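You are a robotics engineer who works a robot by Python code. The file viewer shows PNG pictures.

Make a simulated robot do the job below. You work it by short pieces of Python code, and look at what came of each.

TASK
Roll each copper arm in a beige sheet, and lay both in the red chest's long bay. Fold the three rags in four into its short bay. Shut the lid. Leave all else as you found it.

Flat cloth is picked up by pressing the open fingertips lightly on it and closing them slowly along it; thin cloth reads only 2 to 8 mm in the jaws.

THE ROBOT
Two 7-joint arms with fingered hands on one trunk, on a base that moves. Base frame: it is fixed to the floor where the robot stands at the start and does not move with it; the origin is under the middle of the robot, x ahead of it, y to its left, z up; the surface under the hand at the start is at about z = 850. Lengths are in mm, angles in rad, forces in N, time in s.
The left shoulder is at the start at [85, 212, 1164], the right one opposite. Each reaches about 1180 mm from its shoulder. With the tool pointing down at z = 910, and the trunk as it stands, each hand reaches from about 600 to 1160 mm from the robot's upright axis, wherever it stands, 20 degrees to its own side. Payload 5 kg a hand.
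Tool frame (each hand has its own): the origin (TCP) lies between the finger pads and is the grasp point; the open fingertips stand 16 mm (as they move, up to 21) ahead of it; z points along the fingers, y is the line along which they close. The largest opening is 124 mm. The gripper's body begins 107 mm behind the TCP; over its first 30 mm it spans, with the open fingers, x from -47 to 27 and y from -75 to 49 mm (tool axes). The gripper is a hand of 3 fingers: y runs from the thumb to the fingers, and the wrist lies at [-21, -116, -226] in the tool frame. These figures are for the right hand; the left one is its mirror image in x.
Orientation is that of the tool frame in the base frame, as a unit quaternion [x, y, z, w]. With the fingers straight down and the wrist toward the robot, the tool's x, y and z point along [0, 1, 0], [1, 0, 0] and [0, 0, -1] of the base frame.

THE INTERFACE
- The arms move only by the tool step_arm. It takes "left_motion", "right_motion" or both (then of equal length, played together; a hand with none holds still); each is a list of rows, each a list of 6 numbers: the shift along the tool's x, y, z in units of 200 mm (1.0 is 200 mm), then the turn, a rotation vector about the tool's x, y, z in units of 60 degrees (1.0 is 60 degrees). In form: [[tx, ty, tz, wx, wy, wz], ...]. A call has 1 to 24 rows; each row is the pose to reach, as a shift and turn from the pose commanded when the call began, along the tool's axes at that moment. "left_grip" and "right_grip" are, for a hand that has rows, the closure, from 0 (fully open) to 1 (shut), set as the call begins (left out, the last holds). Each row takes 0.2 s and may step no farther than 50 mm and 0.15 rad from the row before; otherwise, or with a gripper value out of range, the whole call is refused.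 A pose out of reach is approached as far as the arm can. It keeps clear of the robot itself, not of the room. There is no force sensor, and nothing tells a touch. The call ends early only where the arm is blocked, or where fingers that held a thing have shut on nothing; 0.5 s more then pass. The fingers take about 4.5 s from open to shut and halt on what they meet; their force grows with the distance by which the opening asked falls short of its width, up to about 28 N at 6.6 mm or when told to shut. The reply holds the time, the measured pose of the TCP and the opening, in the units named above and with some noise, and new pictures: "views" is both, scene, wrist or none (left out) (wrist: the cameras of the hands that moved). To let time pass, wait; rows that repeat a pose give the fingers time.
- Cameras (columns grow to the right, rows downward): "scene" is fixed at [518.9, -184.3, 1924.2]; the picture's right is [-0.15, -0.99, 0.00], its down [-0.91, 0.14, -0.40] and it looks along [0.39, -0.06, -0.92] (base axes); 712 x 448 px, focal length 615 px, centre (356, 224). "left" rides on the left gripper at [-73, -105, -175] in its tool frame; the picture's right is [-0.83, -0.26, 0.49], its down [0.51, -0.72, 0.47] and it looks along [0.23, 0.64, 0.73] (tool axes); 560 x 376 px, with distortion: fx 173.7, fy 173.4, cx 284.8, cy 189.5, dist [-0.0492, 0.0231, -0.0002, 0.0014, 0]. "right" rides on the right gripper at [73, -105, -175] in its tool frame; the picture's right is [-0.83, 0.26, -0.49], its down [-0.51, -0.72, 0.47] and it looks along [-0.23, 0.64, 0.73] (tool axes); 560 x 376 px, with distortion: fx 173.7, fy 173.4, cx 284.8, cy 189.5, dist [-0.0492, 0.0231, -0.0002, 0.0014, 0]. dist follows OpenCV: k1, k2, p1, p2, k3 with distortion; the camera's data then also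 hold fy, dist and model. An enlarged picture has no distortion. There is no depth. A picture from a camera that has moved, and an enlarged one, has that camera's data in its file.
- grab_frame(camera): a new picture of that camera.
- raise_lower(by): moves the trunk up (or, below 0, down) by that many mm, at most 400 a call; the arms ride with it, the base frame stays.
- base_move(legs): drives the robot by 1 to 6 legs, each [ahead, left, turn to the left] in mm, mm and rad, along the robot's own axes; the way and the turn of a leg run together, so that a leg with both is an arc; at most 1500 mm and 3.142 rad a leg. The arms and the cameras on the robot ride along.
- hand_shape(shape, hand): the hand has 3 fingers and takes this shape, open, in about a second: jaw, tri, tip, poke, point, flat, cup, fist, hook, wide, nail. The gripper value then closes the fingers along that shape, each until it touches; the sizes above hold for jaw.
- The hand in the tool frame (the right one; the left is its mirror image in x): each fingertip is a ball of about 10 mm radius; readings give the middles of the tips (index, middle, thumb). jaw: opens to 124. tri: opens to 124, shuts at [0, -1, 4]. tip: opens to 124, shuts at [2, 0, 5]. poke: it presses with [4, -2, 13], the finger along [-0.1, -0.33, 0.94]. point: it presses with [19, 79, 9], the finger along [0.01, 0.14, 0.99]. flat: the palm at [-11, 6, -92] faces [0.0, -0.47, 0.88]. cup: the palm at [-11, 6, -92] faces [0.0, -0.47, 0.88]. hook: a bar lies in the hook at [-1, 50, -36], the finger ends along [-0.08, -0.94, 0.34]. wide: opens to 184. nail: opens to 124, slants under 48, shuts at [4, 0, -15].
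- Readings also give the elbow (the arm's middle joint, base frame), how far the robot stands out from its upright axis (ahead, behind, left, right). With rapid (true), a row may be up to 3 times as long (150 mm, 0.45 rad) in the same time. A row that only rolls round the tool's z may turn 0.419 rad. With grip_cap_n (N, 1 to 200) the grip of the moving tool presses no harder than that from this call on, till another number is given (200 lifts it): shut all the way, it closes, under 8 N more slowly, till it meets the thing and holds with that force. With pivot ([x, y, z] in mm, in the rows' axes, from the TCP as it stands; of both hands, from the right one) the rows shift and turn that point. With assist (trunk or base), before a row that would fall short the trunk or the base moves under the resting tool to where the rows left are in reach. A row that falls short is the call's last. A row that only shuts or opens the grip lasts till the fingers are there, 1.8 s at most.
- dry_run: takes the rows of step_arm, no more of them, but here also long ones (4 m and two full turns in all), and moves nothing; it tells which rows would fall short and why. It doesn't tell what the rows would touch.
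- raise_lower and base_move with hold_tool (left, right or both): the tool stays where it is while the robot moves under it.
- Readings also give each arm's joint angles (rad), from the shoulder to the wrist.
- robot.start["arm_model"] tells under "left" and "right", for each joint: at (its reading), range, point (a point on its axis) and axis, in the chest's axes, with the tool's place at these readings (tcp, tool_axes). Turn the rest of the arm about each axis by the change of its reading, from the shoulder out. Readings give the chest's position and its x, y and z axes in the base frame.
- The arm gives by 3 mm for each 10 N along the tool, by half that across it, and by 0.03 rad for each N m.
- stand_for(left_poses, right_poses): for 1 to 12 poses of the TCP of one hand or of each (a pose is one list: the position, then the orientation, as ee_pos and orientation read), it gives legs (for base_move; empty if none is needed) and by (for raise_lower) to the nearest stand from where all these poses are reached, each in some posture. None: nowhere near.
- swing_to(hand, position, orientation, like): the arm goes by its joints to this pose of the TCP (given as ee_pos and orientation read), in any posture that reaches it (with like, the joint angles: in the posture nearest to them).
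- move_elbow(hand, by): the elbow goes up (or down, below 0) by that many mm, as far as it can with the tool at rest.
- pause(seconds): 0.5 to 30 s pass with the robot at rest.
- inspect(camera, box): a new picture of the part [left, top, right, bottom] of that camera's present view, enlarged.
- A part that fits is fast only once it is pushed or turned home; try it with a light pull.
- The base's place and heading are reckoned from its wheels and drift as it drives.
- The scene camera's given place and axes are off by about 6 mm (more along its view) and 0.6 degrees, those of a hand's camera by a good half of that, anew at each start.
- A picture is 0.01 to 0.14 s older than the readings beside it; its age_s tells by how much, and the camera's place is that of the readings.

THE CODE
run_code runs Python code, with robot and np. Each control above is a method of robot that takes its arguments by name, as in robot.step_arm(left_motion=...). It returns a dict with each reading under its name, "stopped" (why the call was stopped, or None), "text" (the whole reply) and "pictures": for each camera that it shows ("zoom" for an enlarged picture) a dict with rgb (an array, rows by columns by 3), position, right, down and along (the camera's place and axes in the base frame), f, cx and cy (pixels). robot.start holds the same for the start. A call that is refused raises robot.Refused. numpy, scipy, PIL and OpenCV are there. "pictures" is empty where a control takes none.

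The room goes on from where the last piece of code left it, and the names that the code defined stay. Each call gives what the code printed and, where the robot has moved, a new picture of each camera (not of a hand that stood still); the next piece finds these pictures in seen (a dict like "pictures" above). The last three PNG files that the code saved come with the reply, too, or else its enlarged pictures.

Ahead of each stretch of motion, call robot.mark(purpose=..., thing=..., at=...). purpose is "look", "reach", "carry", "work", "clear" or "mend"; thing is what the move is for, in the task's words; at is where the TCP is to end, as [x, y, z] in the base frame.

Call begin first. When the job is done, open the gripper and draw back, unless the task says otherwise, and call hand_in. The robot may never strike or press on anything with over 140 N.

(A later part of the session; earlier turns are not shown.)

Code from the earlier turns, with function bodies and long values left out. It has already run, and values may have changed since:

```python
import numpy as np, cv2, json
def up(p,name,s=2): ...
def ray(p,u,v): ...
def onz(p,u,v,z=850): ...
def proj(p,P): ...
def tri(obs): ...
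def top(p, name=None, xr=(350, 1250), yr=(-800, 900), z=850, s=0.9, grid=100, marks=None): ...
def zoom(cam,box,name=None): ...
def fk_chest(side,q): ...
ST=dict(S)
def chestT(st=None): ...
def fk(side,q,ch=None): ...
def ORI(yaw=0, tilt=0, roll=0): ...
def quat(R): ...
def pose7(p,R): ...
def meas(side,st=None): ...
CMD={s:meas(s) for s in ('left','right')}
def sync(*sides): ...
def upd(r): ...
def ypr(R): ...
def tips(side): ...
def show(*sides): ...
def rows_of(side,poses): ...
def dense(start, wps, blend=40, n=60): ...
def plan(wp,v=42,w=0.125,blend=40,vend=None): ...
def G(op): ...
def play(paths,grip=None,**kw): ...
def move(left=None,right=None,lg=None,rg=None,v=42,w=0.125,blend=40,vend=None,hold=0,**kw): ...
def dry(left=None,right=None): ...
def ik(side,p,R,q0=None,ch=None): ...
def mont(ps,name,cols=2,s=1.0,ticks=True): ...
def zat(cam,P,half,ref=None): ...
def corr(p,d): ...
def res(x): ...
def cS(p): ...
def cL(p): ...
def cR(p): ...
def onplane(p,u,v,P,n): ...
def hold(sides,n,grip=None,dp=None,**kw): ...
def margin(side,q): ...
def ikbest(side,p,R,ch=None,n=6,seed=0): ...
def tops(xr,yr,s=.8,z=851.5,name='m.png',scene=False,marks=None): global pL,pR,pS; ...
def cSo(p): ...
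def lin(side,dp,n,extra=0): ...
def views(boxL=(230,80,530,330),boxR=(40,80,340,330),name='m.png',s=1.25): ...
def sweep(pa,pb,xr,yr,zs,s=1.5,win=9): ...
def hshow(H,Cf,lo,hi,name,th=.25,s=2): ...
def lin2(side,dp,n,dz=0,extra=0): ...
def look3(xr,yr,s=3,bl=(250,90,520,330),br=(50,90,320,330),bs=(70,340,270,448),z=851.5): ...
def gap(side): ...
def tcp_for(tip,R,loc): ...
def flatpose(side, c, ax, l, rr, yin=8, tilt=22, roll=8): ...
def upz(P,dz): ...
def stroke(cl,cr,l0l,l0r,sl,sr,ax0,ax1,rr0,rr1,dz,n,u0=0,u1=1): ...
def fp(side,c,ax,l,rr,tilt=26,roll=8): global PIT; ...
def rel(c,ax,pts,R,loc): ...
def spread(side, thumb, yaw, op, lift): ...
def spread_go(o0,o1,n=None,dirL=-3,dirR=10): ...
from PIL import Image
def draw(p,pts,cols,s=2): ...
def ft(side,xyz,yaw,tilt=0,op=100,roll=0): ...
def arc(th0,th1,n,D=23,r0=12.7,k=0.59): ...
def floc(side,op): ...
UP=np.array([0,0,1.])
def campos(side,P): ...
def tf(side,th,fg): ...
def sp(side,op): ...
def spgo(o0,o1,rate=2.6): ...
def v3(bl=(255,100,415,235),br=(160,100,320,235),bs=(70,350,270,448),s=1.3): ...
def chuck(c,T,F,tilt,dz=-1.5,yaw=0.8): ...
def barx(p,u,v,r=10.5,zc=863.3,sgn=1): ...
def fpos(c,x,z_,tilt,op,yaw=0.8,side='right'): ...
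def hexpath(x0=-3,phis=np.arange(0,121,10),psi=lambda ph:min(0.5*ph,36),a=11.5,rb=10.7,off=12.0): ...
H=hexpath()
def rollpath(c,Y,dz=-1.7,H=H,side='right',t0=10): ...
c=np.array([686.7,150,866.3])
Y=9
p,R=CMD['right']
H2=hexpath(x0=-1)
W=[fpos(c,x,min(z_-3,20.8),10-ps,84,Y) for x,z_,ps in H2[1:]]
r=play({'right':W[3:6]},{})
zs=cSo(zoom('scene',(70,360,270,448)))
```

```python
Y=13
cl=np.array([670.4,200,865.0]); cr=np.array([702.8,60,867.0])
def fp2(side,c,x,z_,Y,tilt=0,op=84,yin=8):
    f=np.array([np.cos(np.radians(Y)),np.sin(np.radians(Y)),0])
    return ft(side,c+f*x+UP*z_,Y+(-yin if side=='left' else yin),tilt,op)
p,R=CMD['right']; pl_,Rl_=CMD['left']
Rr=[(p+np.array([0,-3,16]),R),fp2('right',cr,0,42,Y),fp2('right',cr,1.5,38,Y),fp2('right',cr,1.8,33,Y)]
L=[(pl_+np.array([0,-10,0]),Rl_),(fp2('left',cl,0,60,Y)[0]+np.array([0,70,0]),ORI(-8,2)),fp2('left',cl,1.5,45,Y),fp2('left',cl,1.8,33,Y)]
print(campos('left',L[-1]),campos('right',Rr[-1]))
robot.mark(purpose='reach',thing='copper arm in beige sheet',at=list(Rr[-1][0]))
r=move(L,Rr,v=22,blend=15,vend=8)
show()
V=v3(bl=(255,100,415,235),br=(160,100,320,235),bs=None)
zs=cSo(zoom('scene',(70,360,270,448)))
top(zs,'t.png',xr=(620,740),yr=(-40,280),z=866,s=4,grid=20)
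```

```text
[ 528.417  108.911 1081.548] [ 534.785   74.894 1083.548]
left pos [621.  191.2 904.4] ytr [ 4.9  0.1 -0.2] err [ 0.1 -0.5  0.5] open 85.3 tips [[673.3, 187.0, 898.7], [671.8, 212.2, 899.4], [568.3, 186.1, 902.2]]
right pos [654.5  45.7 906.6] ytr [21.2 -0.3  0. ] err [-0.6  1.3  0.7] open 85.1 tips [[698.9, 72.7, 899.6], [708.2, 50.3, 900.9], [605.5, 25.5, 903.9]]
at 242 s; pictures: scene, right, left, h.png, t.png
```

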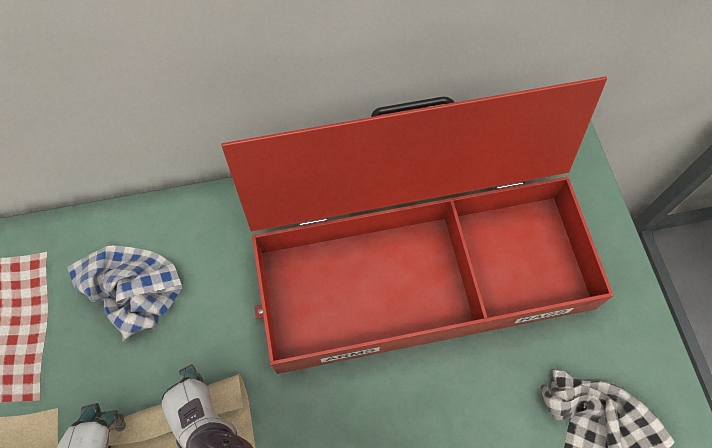

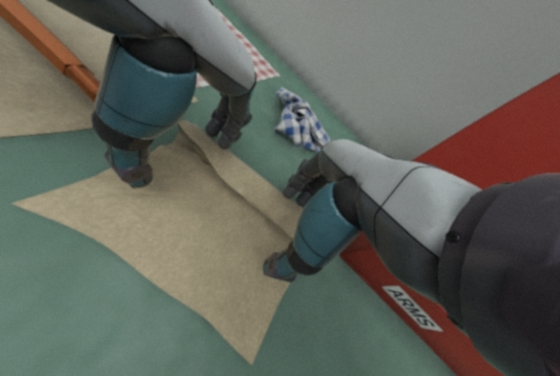

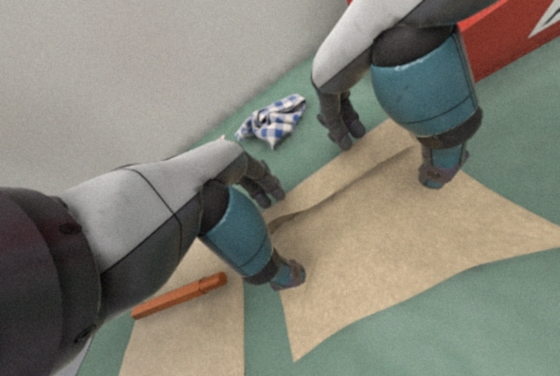

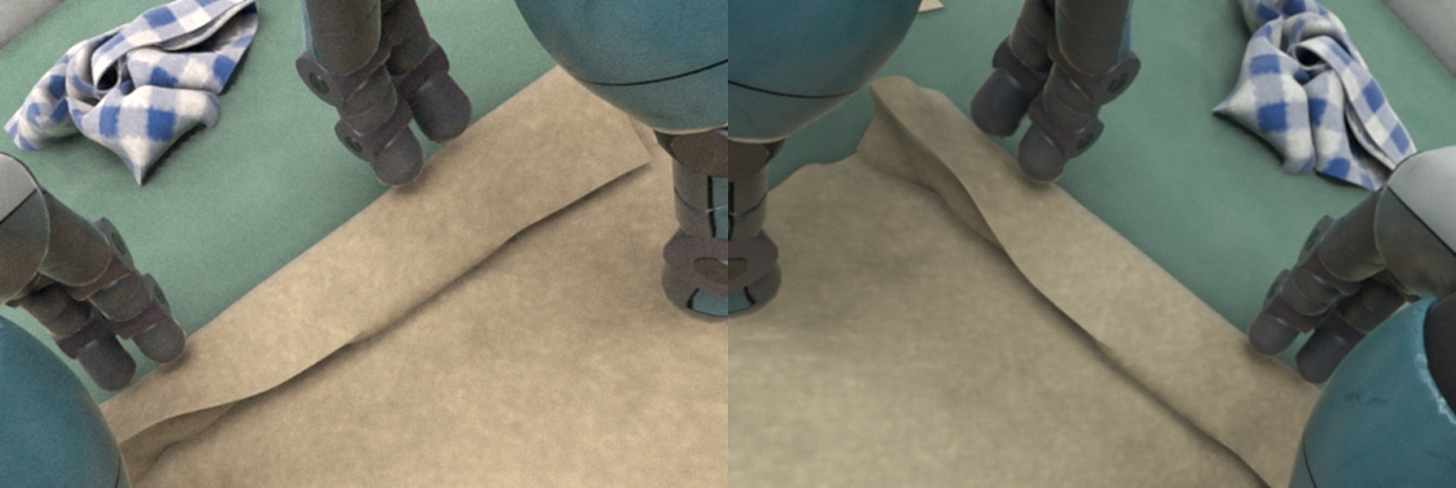

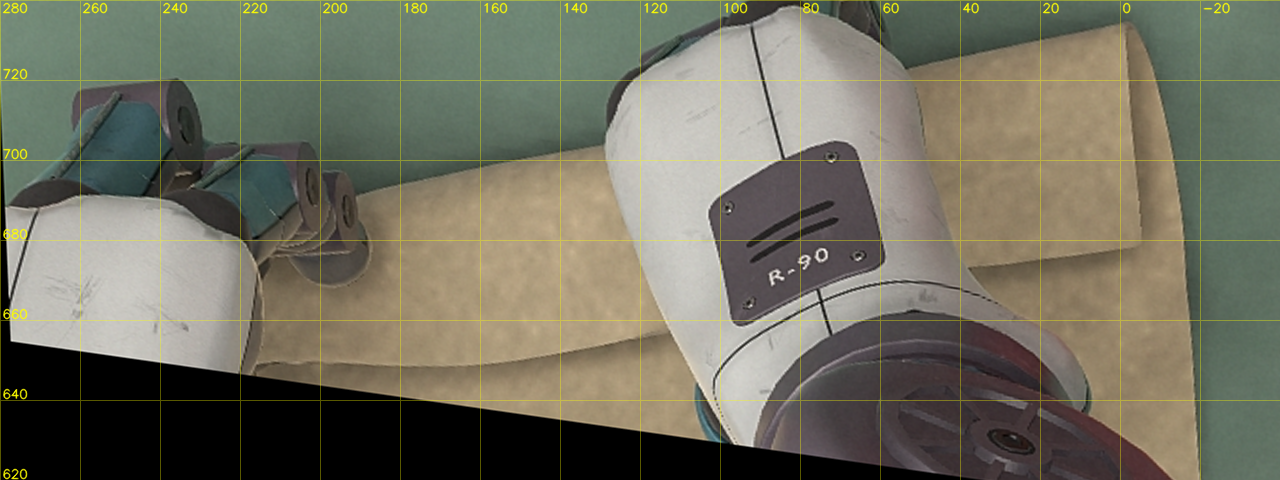

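```python
a=zoom('left',(370,115,430,165)); b=zoom('scene',(215,370,260,420))
Image.fromarray(a['rgb']).save('a.png'); Image.fromarray(b['rgb']).save('b.png')
```

```text
at 242 s; pictures: a.png, b.png
```

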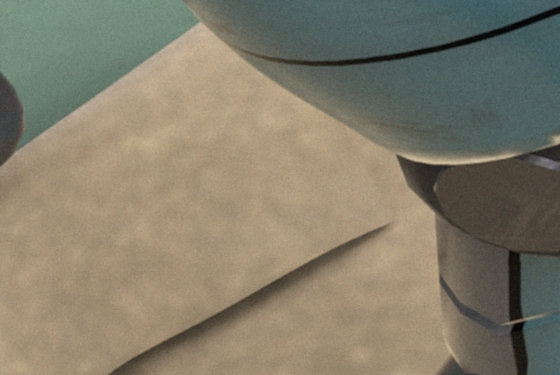

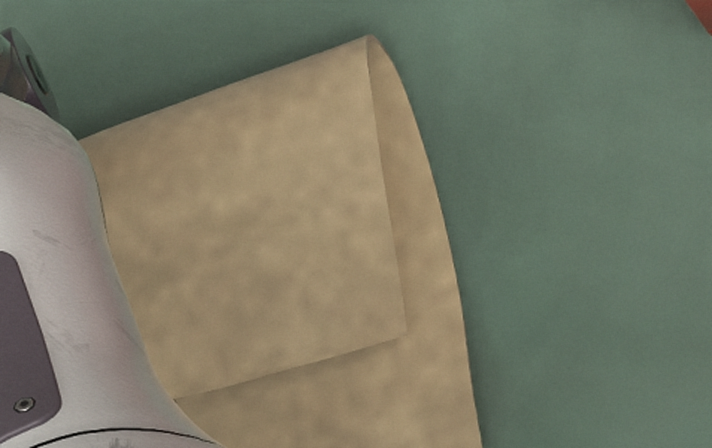

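```python
Y=12
c=np.array([688.5,122,867.0])
pl_,Rl_=CMD['left']
L=[(pl_+np.array([-5,50,15]),ORI(-5,2)),(np.array([610,335,935.]),ORI(-25,8)),(np.array([610,335,935.]),ORI(-25,8))]
Rr=[CMD['right'],fpos(c,2,35,0,84,Y),fpos(c,2,30,0,84,Y)]
robot.mark(purpose='work',thing='roll copper arm in beige sheet',at=list(fpos(c,-38,3,0,84,Y)[0]))
r=move(L,Rr,v=25,blend=15)
AG=[(2,25),(1.8,20.9),(-3.3,21),(-8.4,20.3),(-13.3,19),(-18,17.2),(-22.3,14.8),(-26.2,12),(-29.5,8.8),(-32.3,5.4),(-37,3.5)]
r=play({'right':[fpos(c,x,z_,0,84,Y) for x,z_ in AG[:6]]},{}); show('right')
r=play({'right':[fpos(c,x,z_,0,84,Y) for x,z_ in AG[6:]]},{}); show('right')
def look():
    global V
    V=v3(bl=(290,100,440,230),br=(150,130,330,290),bs=None)
    zs=cSo(zoom('scene',(70,360,270,448)))
    top(zs,'t.png',xr=(620,740),yr=(-40,280),z=866,s=4,grid=20)
    tops((460,740),(-40,280),s=2.2,z=853)
look()
```

```text
right pos [619.7 111.2 894.3] ytr [12.   0.8  0.3] err [0.2 1.  4.2] open 83.2 tips [[669.5, 130.7, 889.8], [671.9, 107.3, 888.6], [568.2, 99.1, 890.5]]
right pos [600.6 107.5 881.5] ytr [12.   1.1  0.1] err [-0.4  1.3  5.1] open 86.1 tips [[648.5, 126.2, 874.9], [656.0, 105.1, 876.0], [549.1, 95.4, 877.5]]
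at 247 s; pictures: scene, right, left, h.png, t.png, m.png
```

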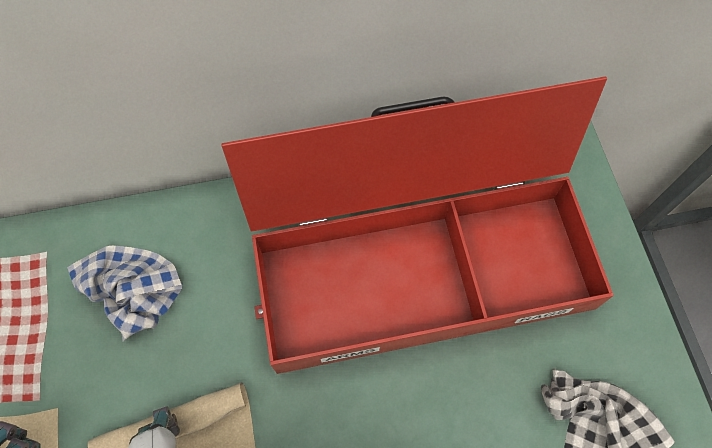

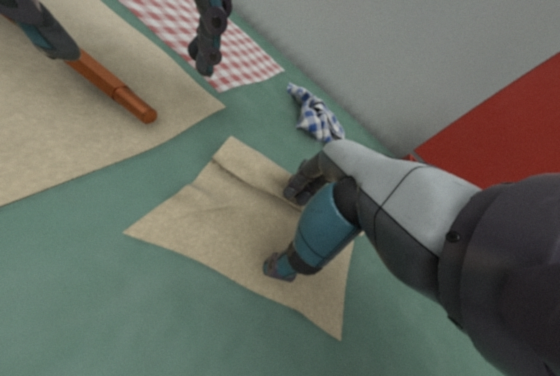

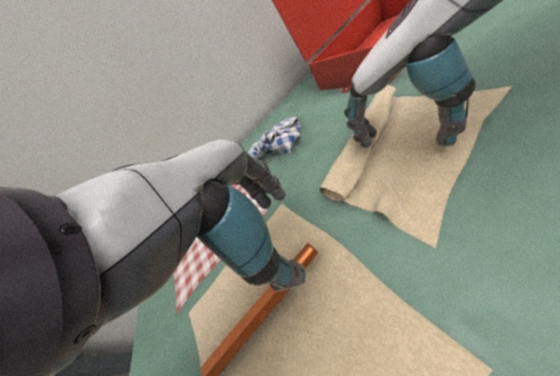

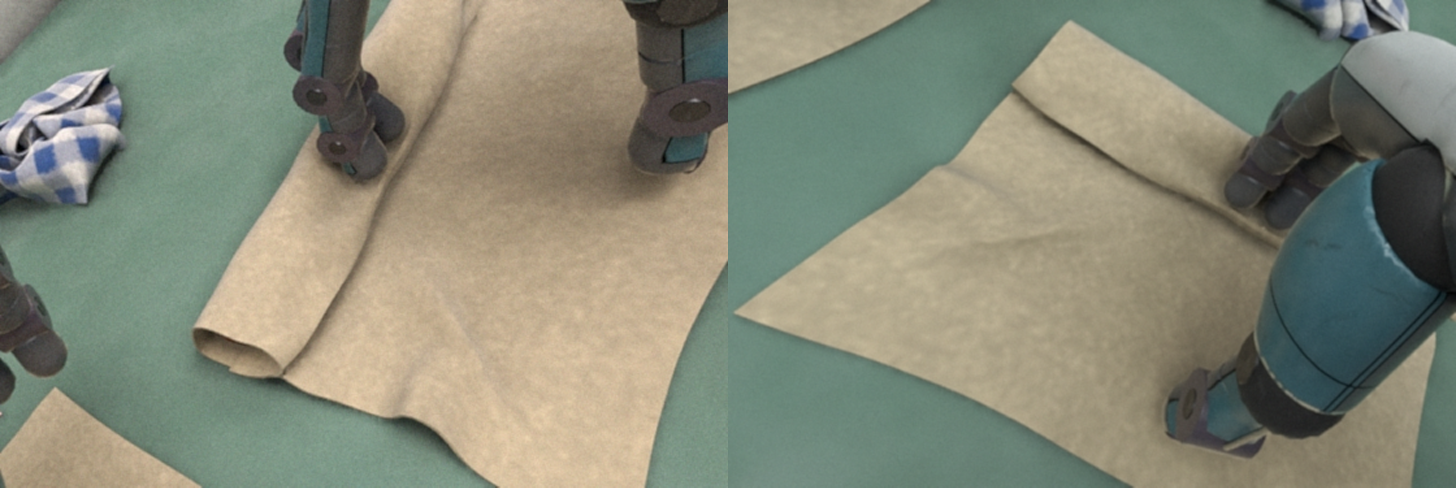

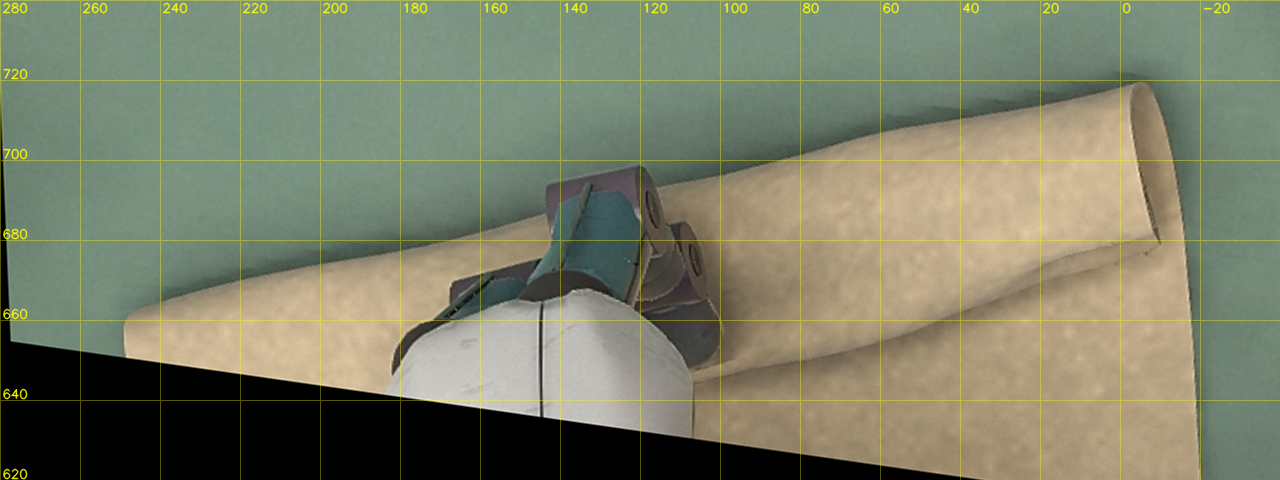

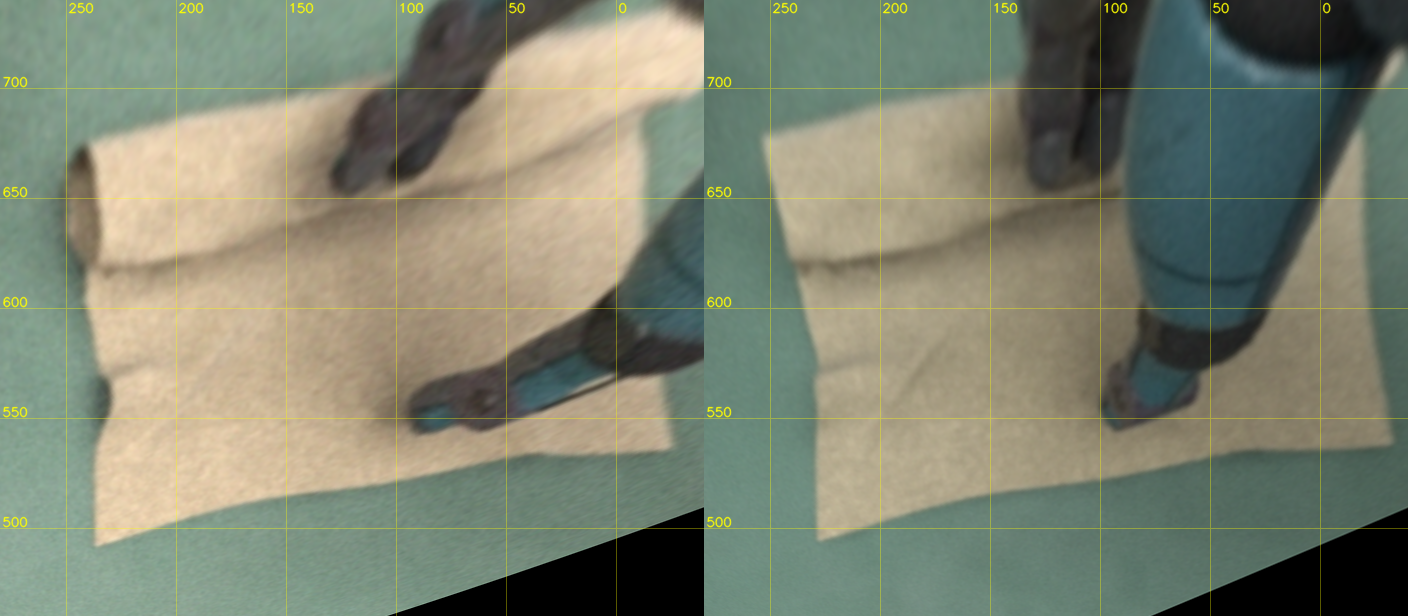

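```python
def agpath(rate=0.244,D=21,th0=-5,th1=75,n=9,tail=7):
    out=[(D*np.sin(np.radians(-th0))+0.2,D+4.5)]
    for th in np.linspace(th0,th1,n):
        out.append((-D*np.sin(np.radians(th))-rate*(th-th0),D*np.cos(np.radians(th))))
    if tail: out.append((out[-1][0]-tail,out[-1][1]-0.5))
    return out
Y=13
c1=np.array([675,120,868.0])
robot.mark(purpose='work',thing='roll copper arm in beige sheet',at=list(fpos(c1,-47,5,0,84,Y)[0]))
W=[fpos(c1,-26,8,0,84,Y),fpos(c1,-27,18,0,84,Y),fpos(c1,-16,33,0,84,Y),fpos(c1,2,33,0,84,Y),fpos(c1,2,29,0,84,Y)]
r=move(None,W,v=11,blend=6)
AG=agpath()
r=play({'right':[fpos(c1,x,z_,0,84,Y) for x,z_ in AG[:6]]},{}); show('right')
r=play({'right':[fpos(c1,x,z_,0,84,Y) for x,z_ in AG[6:]]},{}); show('right')
look()
```

```text
right pos [602.4 107.6 894.5] ytr [13.3  0.4  0.1] err [-0.2  1.5  3.4] open 84.5 tips [[653.2, 129.1, 889.5], [655.1, 104.1, 889.1], [551.1, 94.3, 891.1]]
right pos [577.5 101.1 880.1] ytr [13.3 -0.   0.1] err [-0.7  0.6  1.3] open 84.5 tips [[626.0, 121.5, 873.9], [631.8, 98.1, 873.6], [526.2, 87.8, 877.1]]
at 252 s; pictures: scene, right, h.png, t.png, m.png
```

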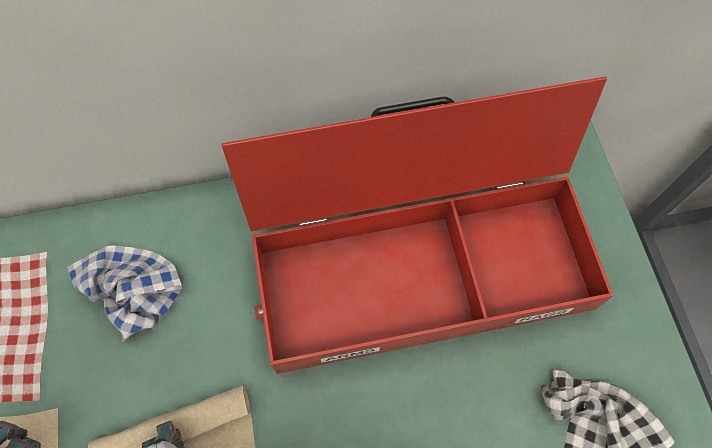

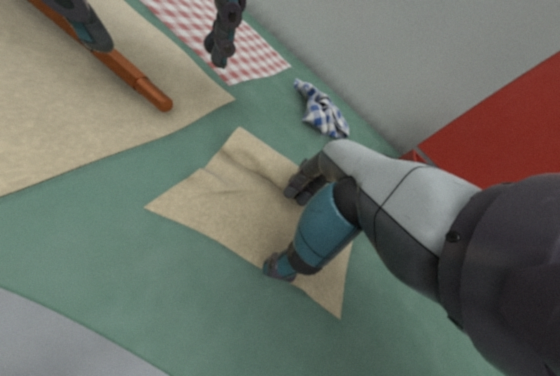

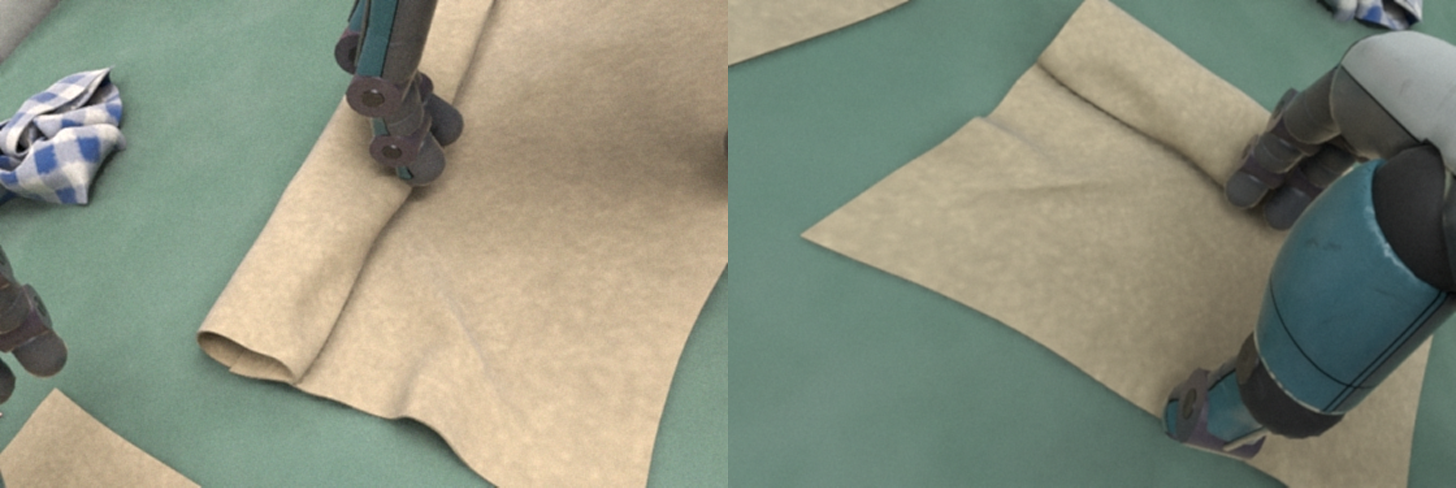

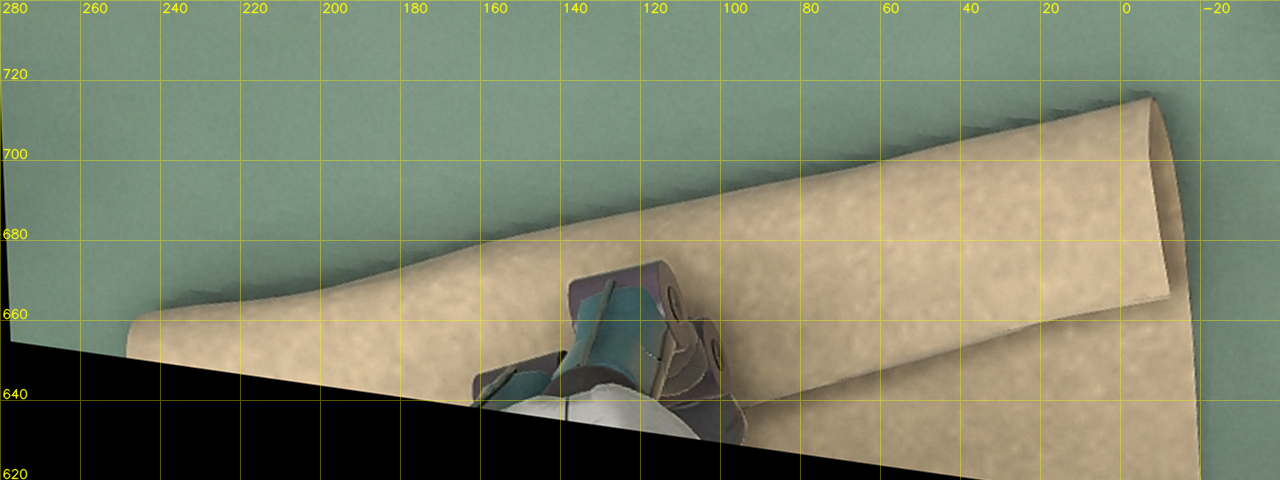

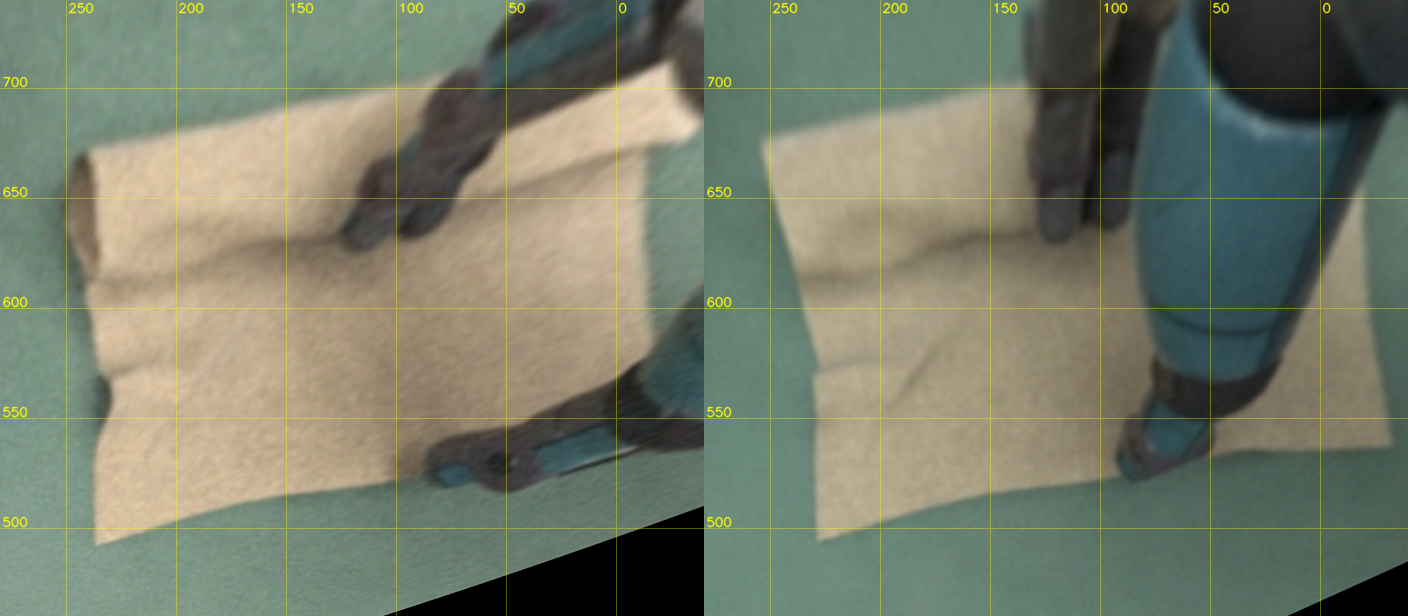

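```python
p,R=meas('right') if isinstance(meas('right'),tuple) else (None,None)
M=R.as_matrix() if hasattr(R,'as_matrix') else R
tp=tips('right'); 
for nm,(u,v),o in [('ball',(420,163),0),('dip',(392,151),11),('pip',(372,98),12)]:
    P=onplane(V[0],u/1.3,v/1.3,tp[0]+M[:,0]*o,M[:,0])
    print(nm,np.round(P,1),np.round(M.T@(P-tp[0]),1))
Image.fromarray(zoom('left',(345,95,395,155))['rgb']).save('a.png')
```

```text
ball [628.6 122.2 863.6] [-0.   2.9 10.2]
dip [631.  134.1 881.8] [11.   7.6 -8.1]
pip [633.1 135.6 912.2] [ 12.    9.3 -38.6]
at 252 s; pictures: a.png
```

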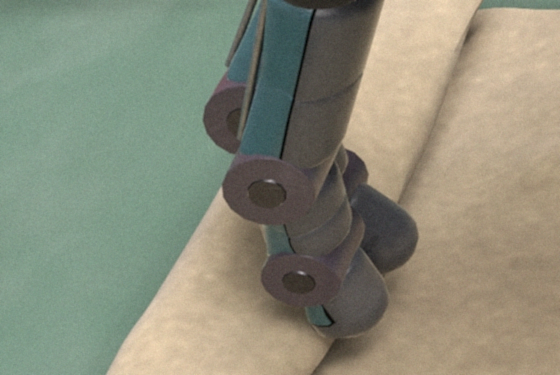

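```python
c1=np.array([661.5,118,868.5]); Y=13
robot.mark(purpose='work',thing='roll copper arm in beige sheet',at=list(fpos(c1,2,30,-22,24,Y)[0]))
n=12; P=[]
for i in range(1,n+1):
    u=i/n; op=max(24,84-5.5*i)
    x=np.interp(u,[0,.25,.5,1],[-34,-33,-20,2]); z_=np.interp(u,[0,.25,.5,1],[5,25,36,31])
    P.append(fpos(c1,x,z_,-22*u,op,Y))
r=play({'right':P},{'right':G(24)}); show('right')
V=v3(bl=(320,90,420,190),br=(220,130,340,240),bs=None)
zs=cSo(zoom('scene',(70,360,270,448)))
top(zs,'t.png',xr=(620,740),yr=(-40,280),z=866,s=4,grid=20)
```

```text
right pos [645.2 118.3 913.8] ytr [ 13.2 -21.9   0.4] err [0.4 0.9 1.4] open 24.0 tips [[659.2, 131.5, 900.5], [665.7, 108.3, 901.5], [623.5, 112.5, 918.9]]
at 255 s; pictures: scene, right, h.png, t.png
```

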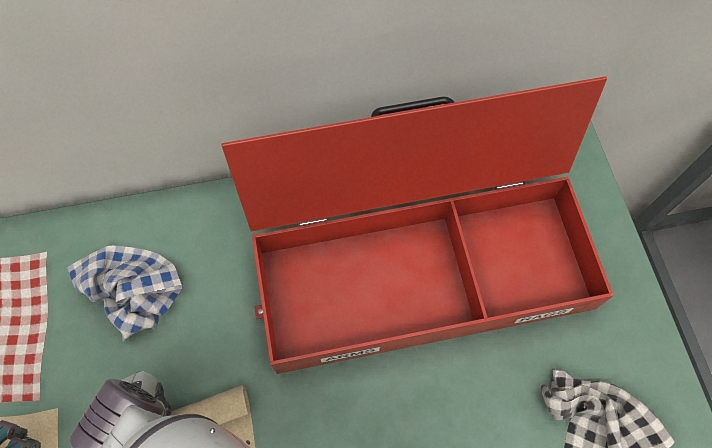

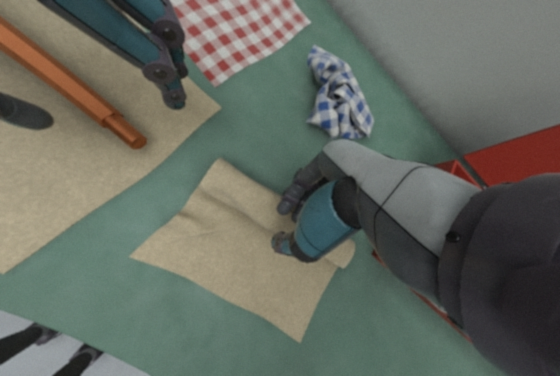

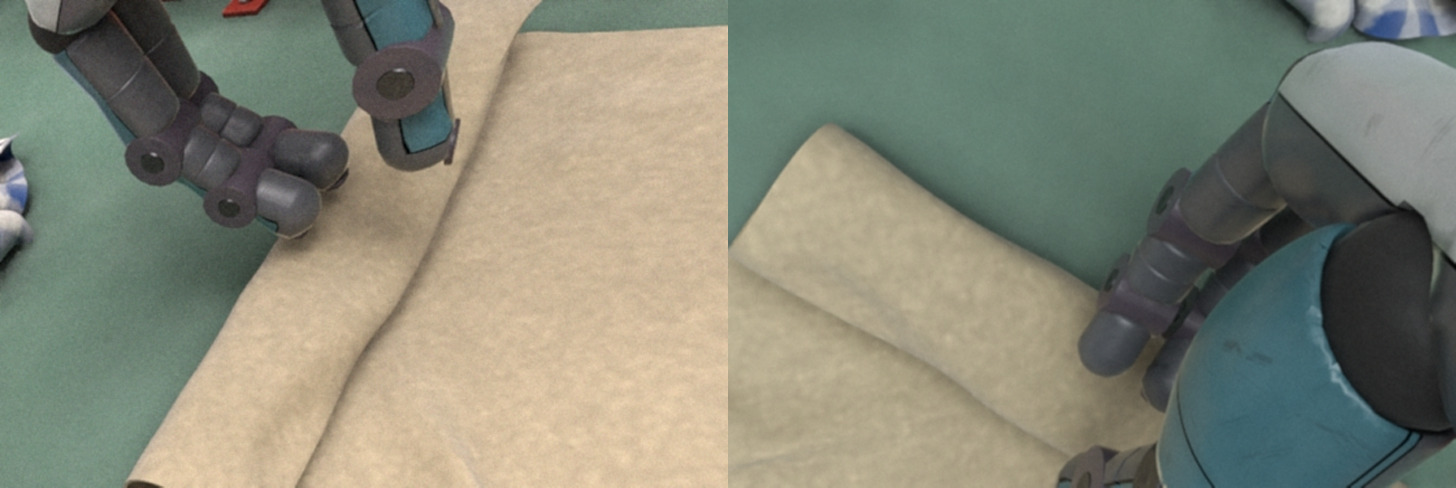

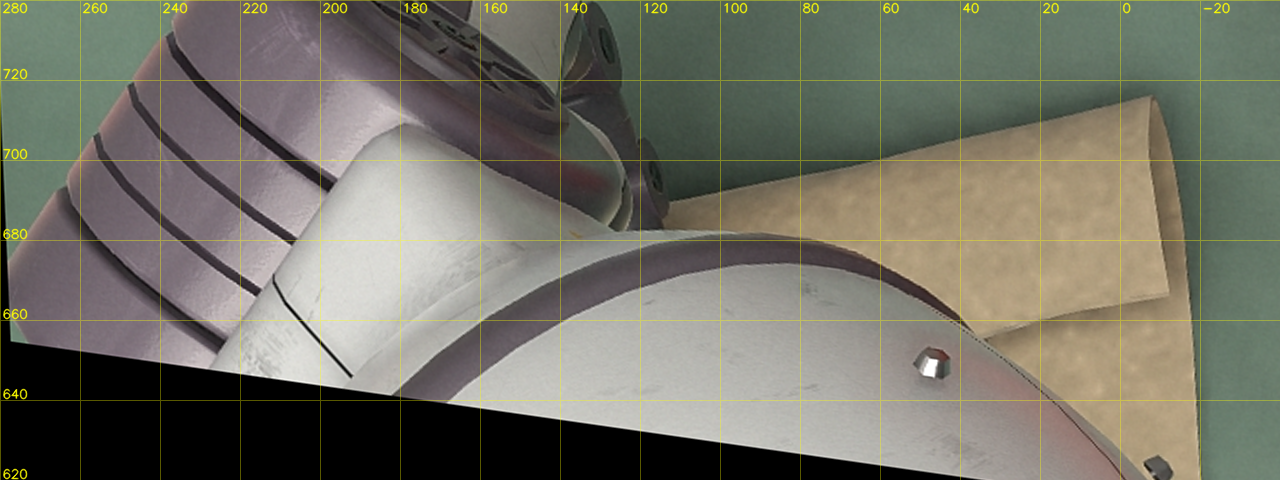

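```python
p,R=meas('right'); M=R.as_matrix() if hasattr(R,'as_matrix') else R
tp=tips('right'); f=np.array([np.cos(np.radians(Y)),np.sin(np.radians(Y)),0]); s_=np.array([-f[1],f[0],0])
for nm,a,b in [('ball',(291,205),(1112-728,342)),('dip',(229,208),(1116-728,276)),('pip',(152,162),(1168-728,198))]:
    P=tri([(V[0],a[0]/1.3,a[1]/1.3),(V[1],b[0]/1.3,b[1]/1.3)])
    P=P[0] if isinstance(P,tuple) else P
    d=P-tp[0]; print(nm,np.round([d@f,d@s_,d[2]],1))
```

```text
ball [ 5.1 -2.9 -9.9]
dip [21.6  8.2 -0.7]
pip [41.9 11.8 24.8]
at 255 s; pictures: none, as the robot has not moved
```

```python
def densify(pts,step):
    pts=np.array(pts,float); s=np.r_[0,np.cumsum(np.linalg.norm(np.diff(pts,axis=0),axis=1))]
    n=max(1,int(np.ceil(s[-1]/step))); t=np.linspace(0,s[-1],n+1)[1:]
    return np.stack([np.interp(t,s,pts[:,k]) for k in range(pts.shape[1])],1)
BK=[(2,21),(-5,21),(-13.6,20),(-45.5,14.4),(-60.2,10),(-78,3)]
TB=-34
d=dry(None,[fpos(c1,2,25,TB,24,Y),fpos(c1,-45,14,TB,24,Y),fpos(c1,-78,3,TB,24,Y)])
```

```text
every row is in reach
right fingertips at the last pose, as now bent (base frame): [[581.0, 113.0, 873.0], [586.0, 89.0, 872.0], [549.0, 95.0, 899.0]]
at 255 s; pictures: scene
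```

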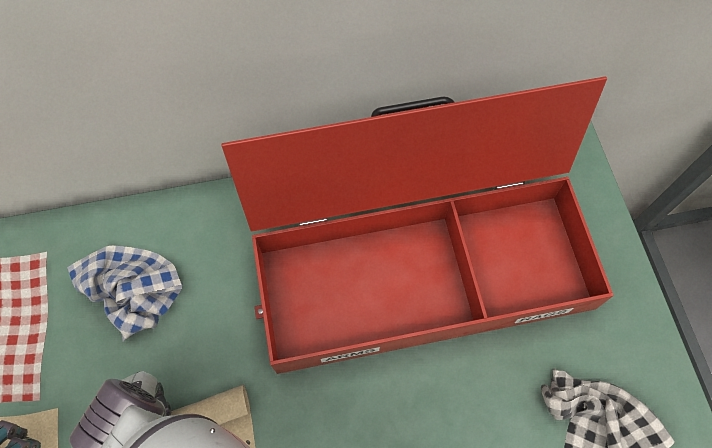

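```python
robot.mark(purpose='work',thing='roll copper arm in beige sheet',at=list(fpos(c1,-78,3,TB,24,Y)[0]))
P=[fpos(c1,2,28,-28,24,Y),fpos(c1,2,24.5,TB,24,Y),fpos(c1,2,21,TB,24,Y)]
Q=[fpos(c1,x,z_,TB,24,Y) for x,z_ in densify(BK,6.5)]
r=play({'right':P+Q[:4]},{}); show('right')
r=play({'right':Q[4:8]},{}); show('right')
r=play({'right':Q[8:]},{}); show('right')
look()
```

```text
right pos [644.8 117.6 910.6] ytr [ 13.1 -32.3   0.3] err [21.6  5.2  7.3] open 23.8 tips [[656.2, 130.2, 894.5], [662.9, 107.0, 895.3], [624.4, 112.2, 919.7]]
right pos [621. 112. 906.] ytr [ 13.1 -32.1   0.2] err [22.   5.2  7.4] open 24.0 tips [[632.5, 124.5, 889.9], [639.9, 101.8, 891.5], [600.5, 106.6, 915.0]]
right pos [591.9 104.5 894.2] ytr [ 13.1 -32.2   0.2] err [22.1  4.4  6.2] open 24.6 tips [[603.3, 117.0, 878.1], [610.8, 94.0, 878.5], [571.5, 99.1, 903.2]]
at 259 s; pictures: scene, right, h.png, t.png, m.png
```

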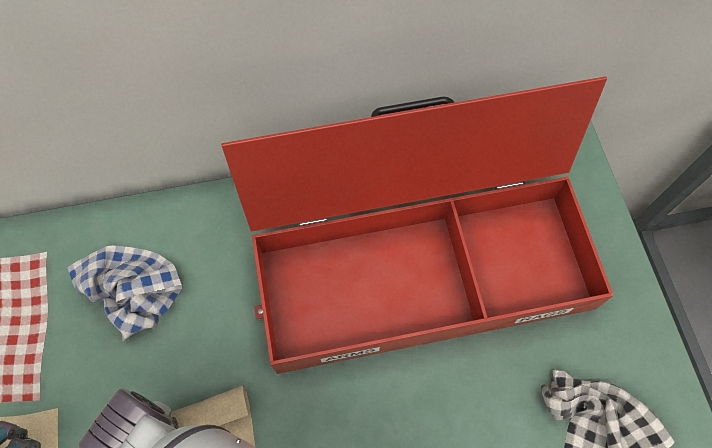

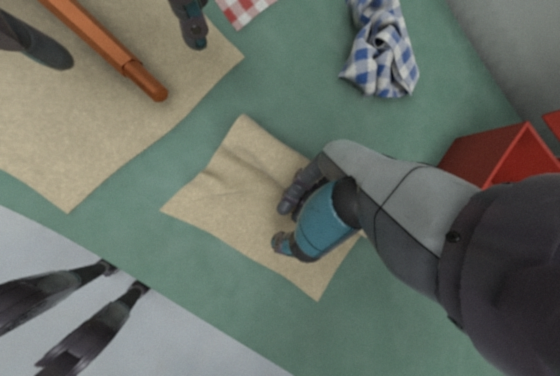

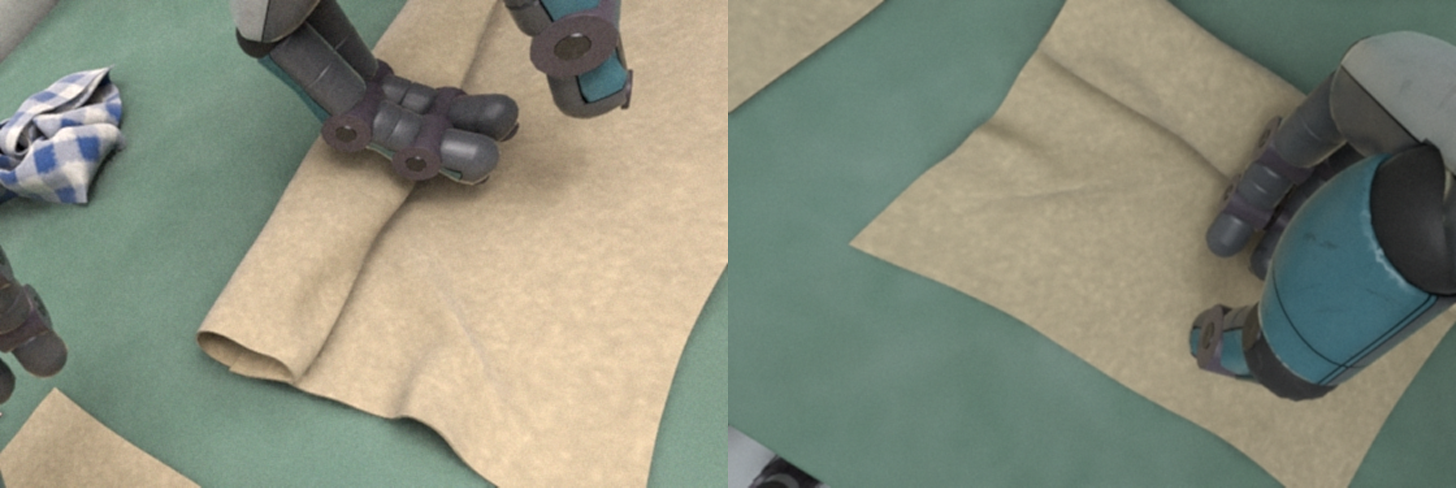

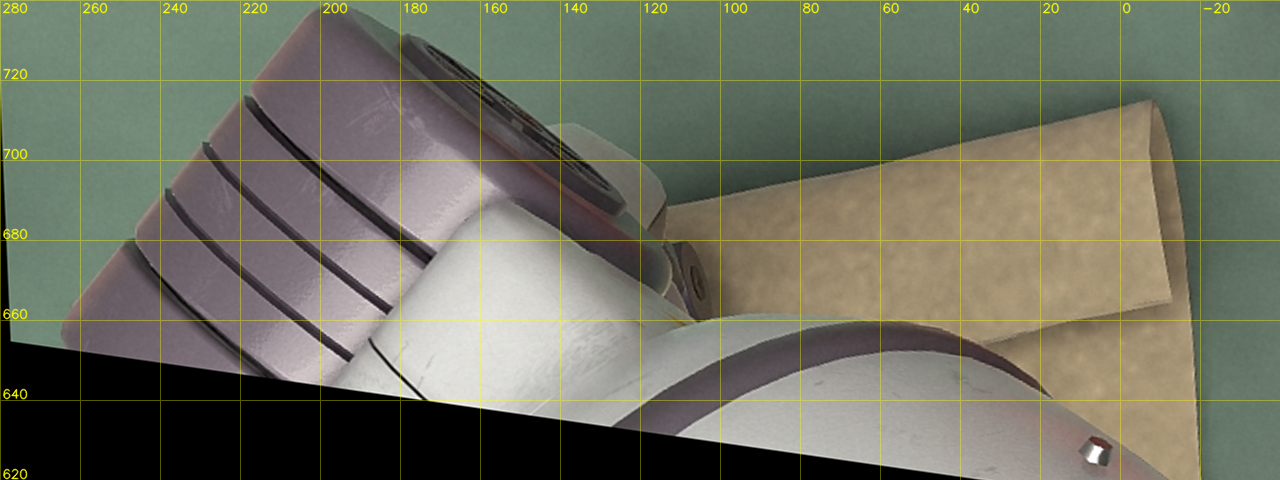

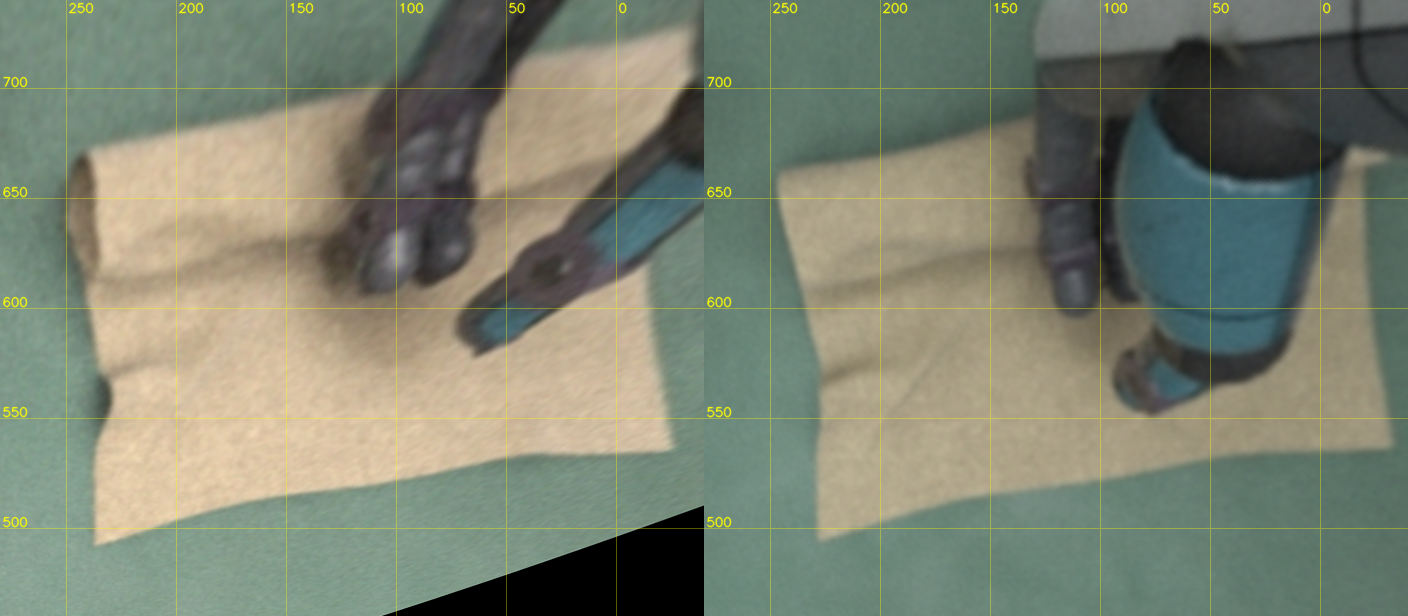

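```python
_play=play
def play(paths,grip={},**kw):
    r=_play(paths,grip,**kw)
    if r['stopped']:
        print('STOPPED:',r['stopped']); sync(*paths.keys()); raise RuntimeError('stopped')
    return r
sync('right'); print(CMD['right'][0])
print(ST['right_joint angles'] if isinstance(ST,dict) and 'right_joint angles' in ST else '', [ (j['range']) for j in robot.start['arm_model']['right']['joints']] if 'joints' in robot.start['arm_model']['right'] else robot.start['arm_model']['right'].keys())
TB=-28; OP=13
print(r['text'][:100])
d=dry(None,[fpos(c1,-50,30,TB,OP,Y),fpos(c1,2,32,TB,OP,Y),fpos(c1,2,21,TB,OP,Y),fpos(c1,-45,14,TB,OP,Y),fpos(c1,-78,3,TB,OP,Y)])
```

```text
[591.9 104.5 894.2]
[-1.101, 2.491, 1.094, 1.56, 1.632, -1.101, 0.642] dict_keys(['at', 'range', 'point', 'axis', 'slides', 'tcp', 'tool_axes'])
time_s: 258.9
left_ee_pos: [610.5, 334.5, 934.8]
left_orientation: [0.839, 0.541, 0.03, 0.048]
left_
every row is in reach
right fingertips at the last pose, as now bent (base frame): [[586.0, 114.0, 869.0], [593.0, 91.0, 869.0], [552.0, 96.0, 891.0]]
at 259 s; pictures: scene
```

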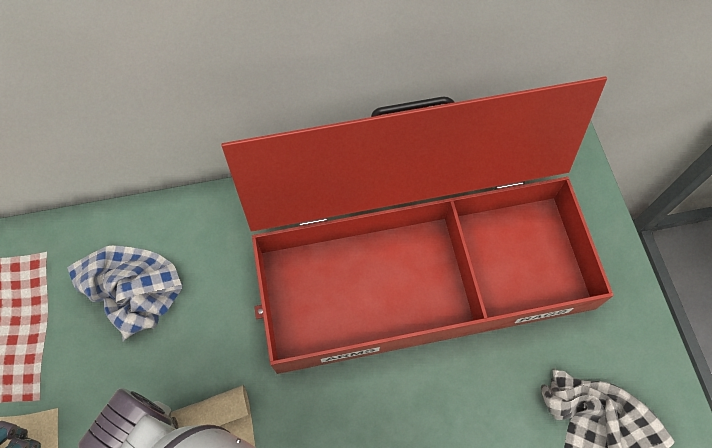

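```python
robot.mark(purpose='work',thing='roll copper arm in beige sheet',at=list(fpos(c1,-78,3,TB,OP,Y)[0]))
c1=np.array([662.5,118,869.0])
W=[fpos(c1,-52,24,-30,20,Y),fpos(c1,-25,33,TB,OP,Y),fpos(c1,2,32,TB,OP,Y),fpos(c1,2,27,TB,OP,Y)]
r=move(None,W,rg=G(OP),v=13,blend=6)
P=[fpos(c1,2,24,TB,OP,Y),fpos(c1,2,21,TB,OP,Y)]
Q=[fpos(c1,x,z_,TB,OP,Y) for x,z_ in densify(BK,6.5)]
r=play({'right':P+Q[:4]},{}); show('right')
r=play({'right':Q[4:8]},{}); show('right')
r=play({'right':Q[8:]},{}); show('right')
look()
```

```text
right pos [628.4 114.3 900.9] ytr [ 13.2 -27.5   0.2] err [1.1 1.1 1.5] open 11.6 tips [[637.6, 124.5, 888.6], [642.4, 102.5, 889.4], [612.5, 109.9, 905.9]]
right pos [603.  109.4 897.9] ytr [ 13.2 -27.3   0.2] err [-0.   1.8  3.2] open 11.6 tips [[612.3, 119.6, 885.6], [616.8, 97.1, 887.7], [585.9, 105.9, 903.4]]
right pos [573.6 102.3 886.8] ytr [ 13.3 -27.1   0.1] err [-0.3  1.4  2.7] open 12.7 tips [[582.9, 112.6, 874.6], [590.5, 89.9, 872.6], [556.5, 98.7, 892.2]]
at 267 s; pictures: scene, right, h.png, t.png, m.png
```

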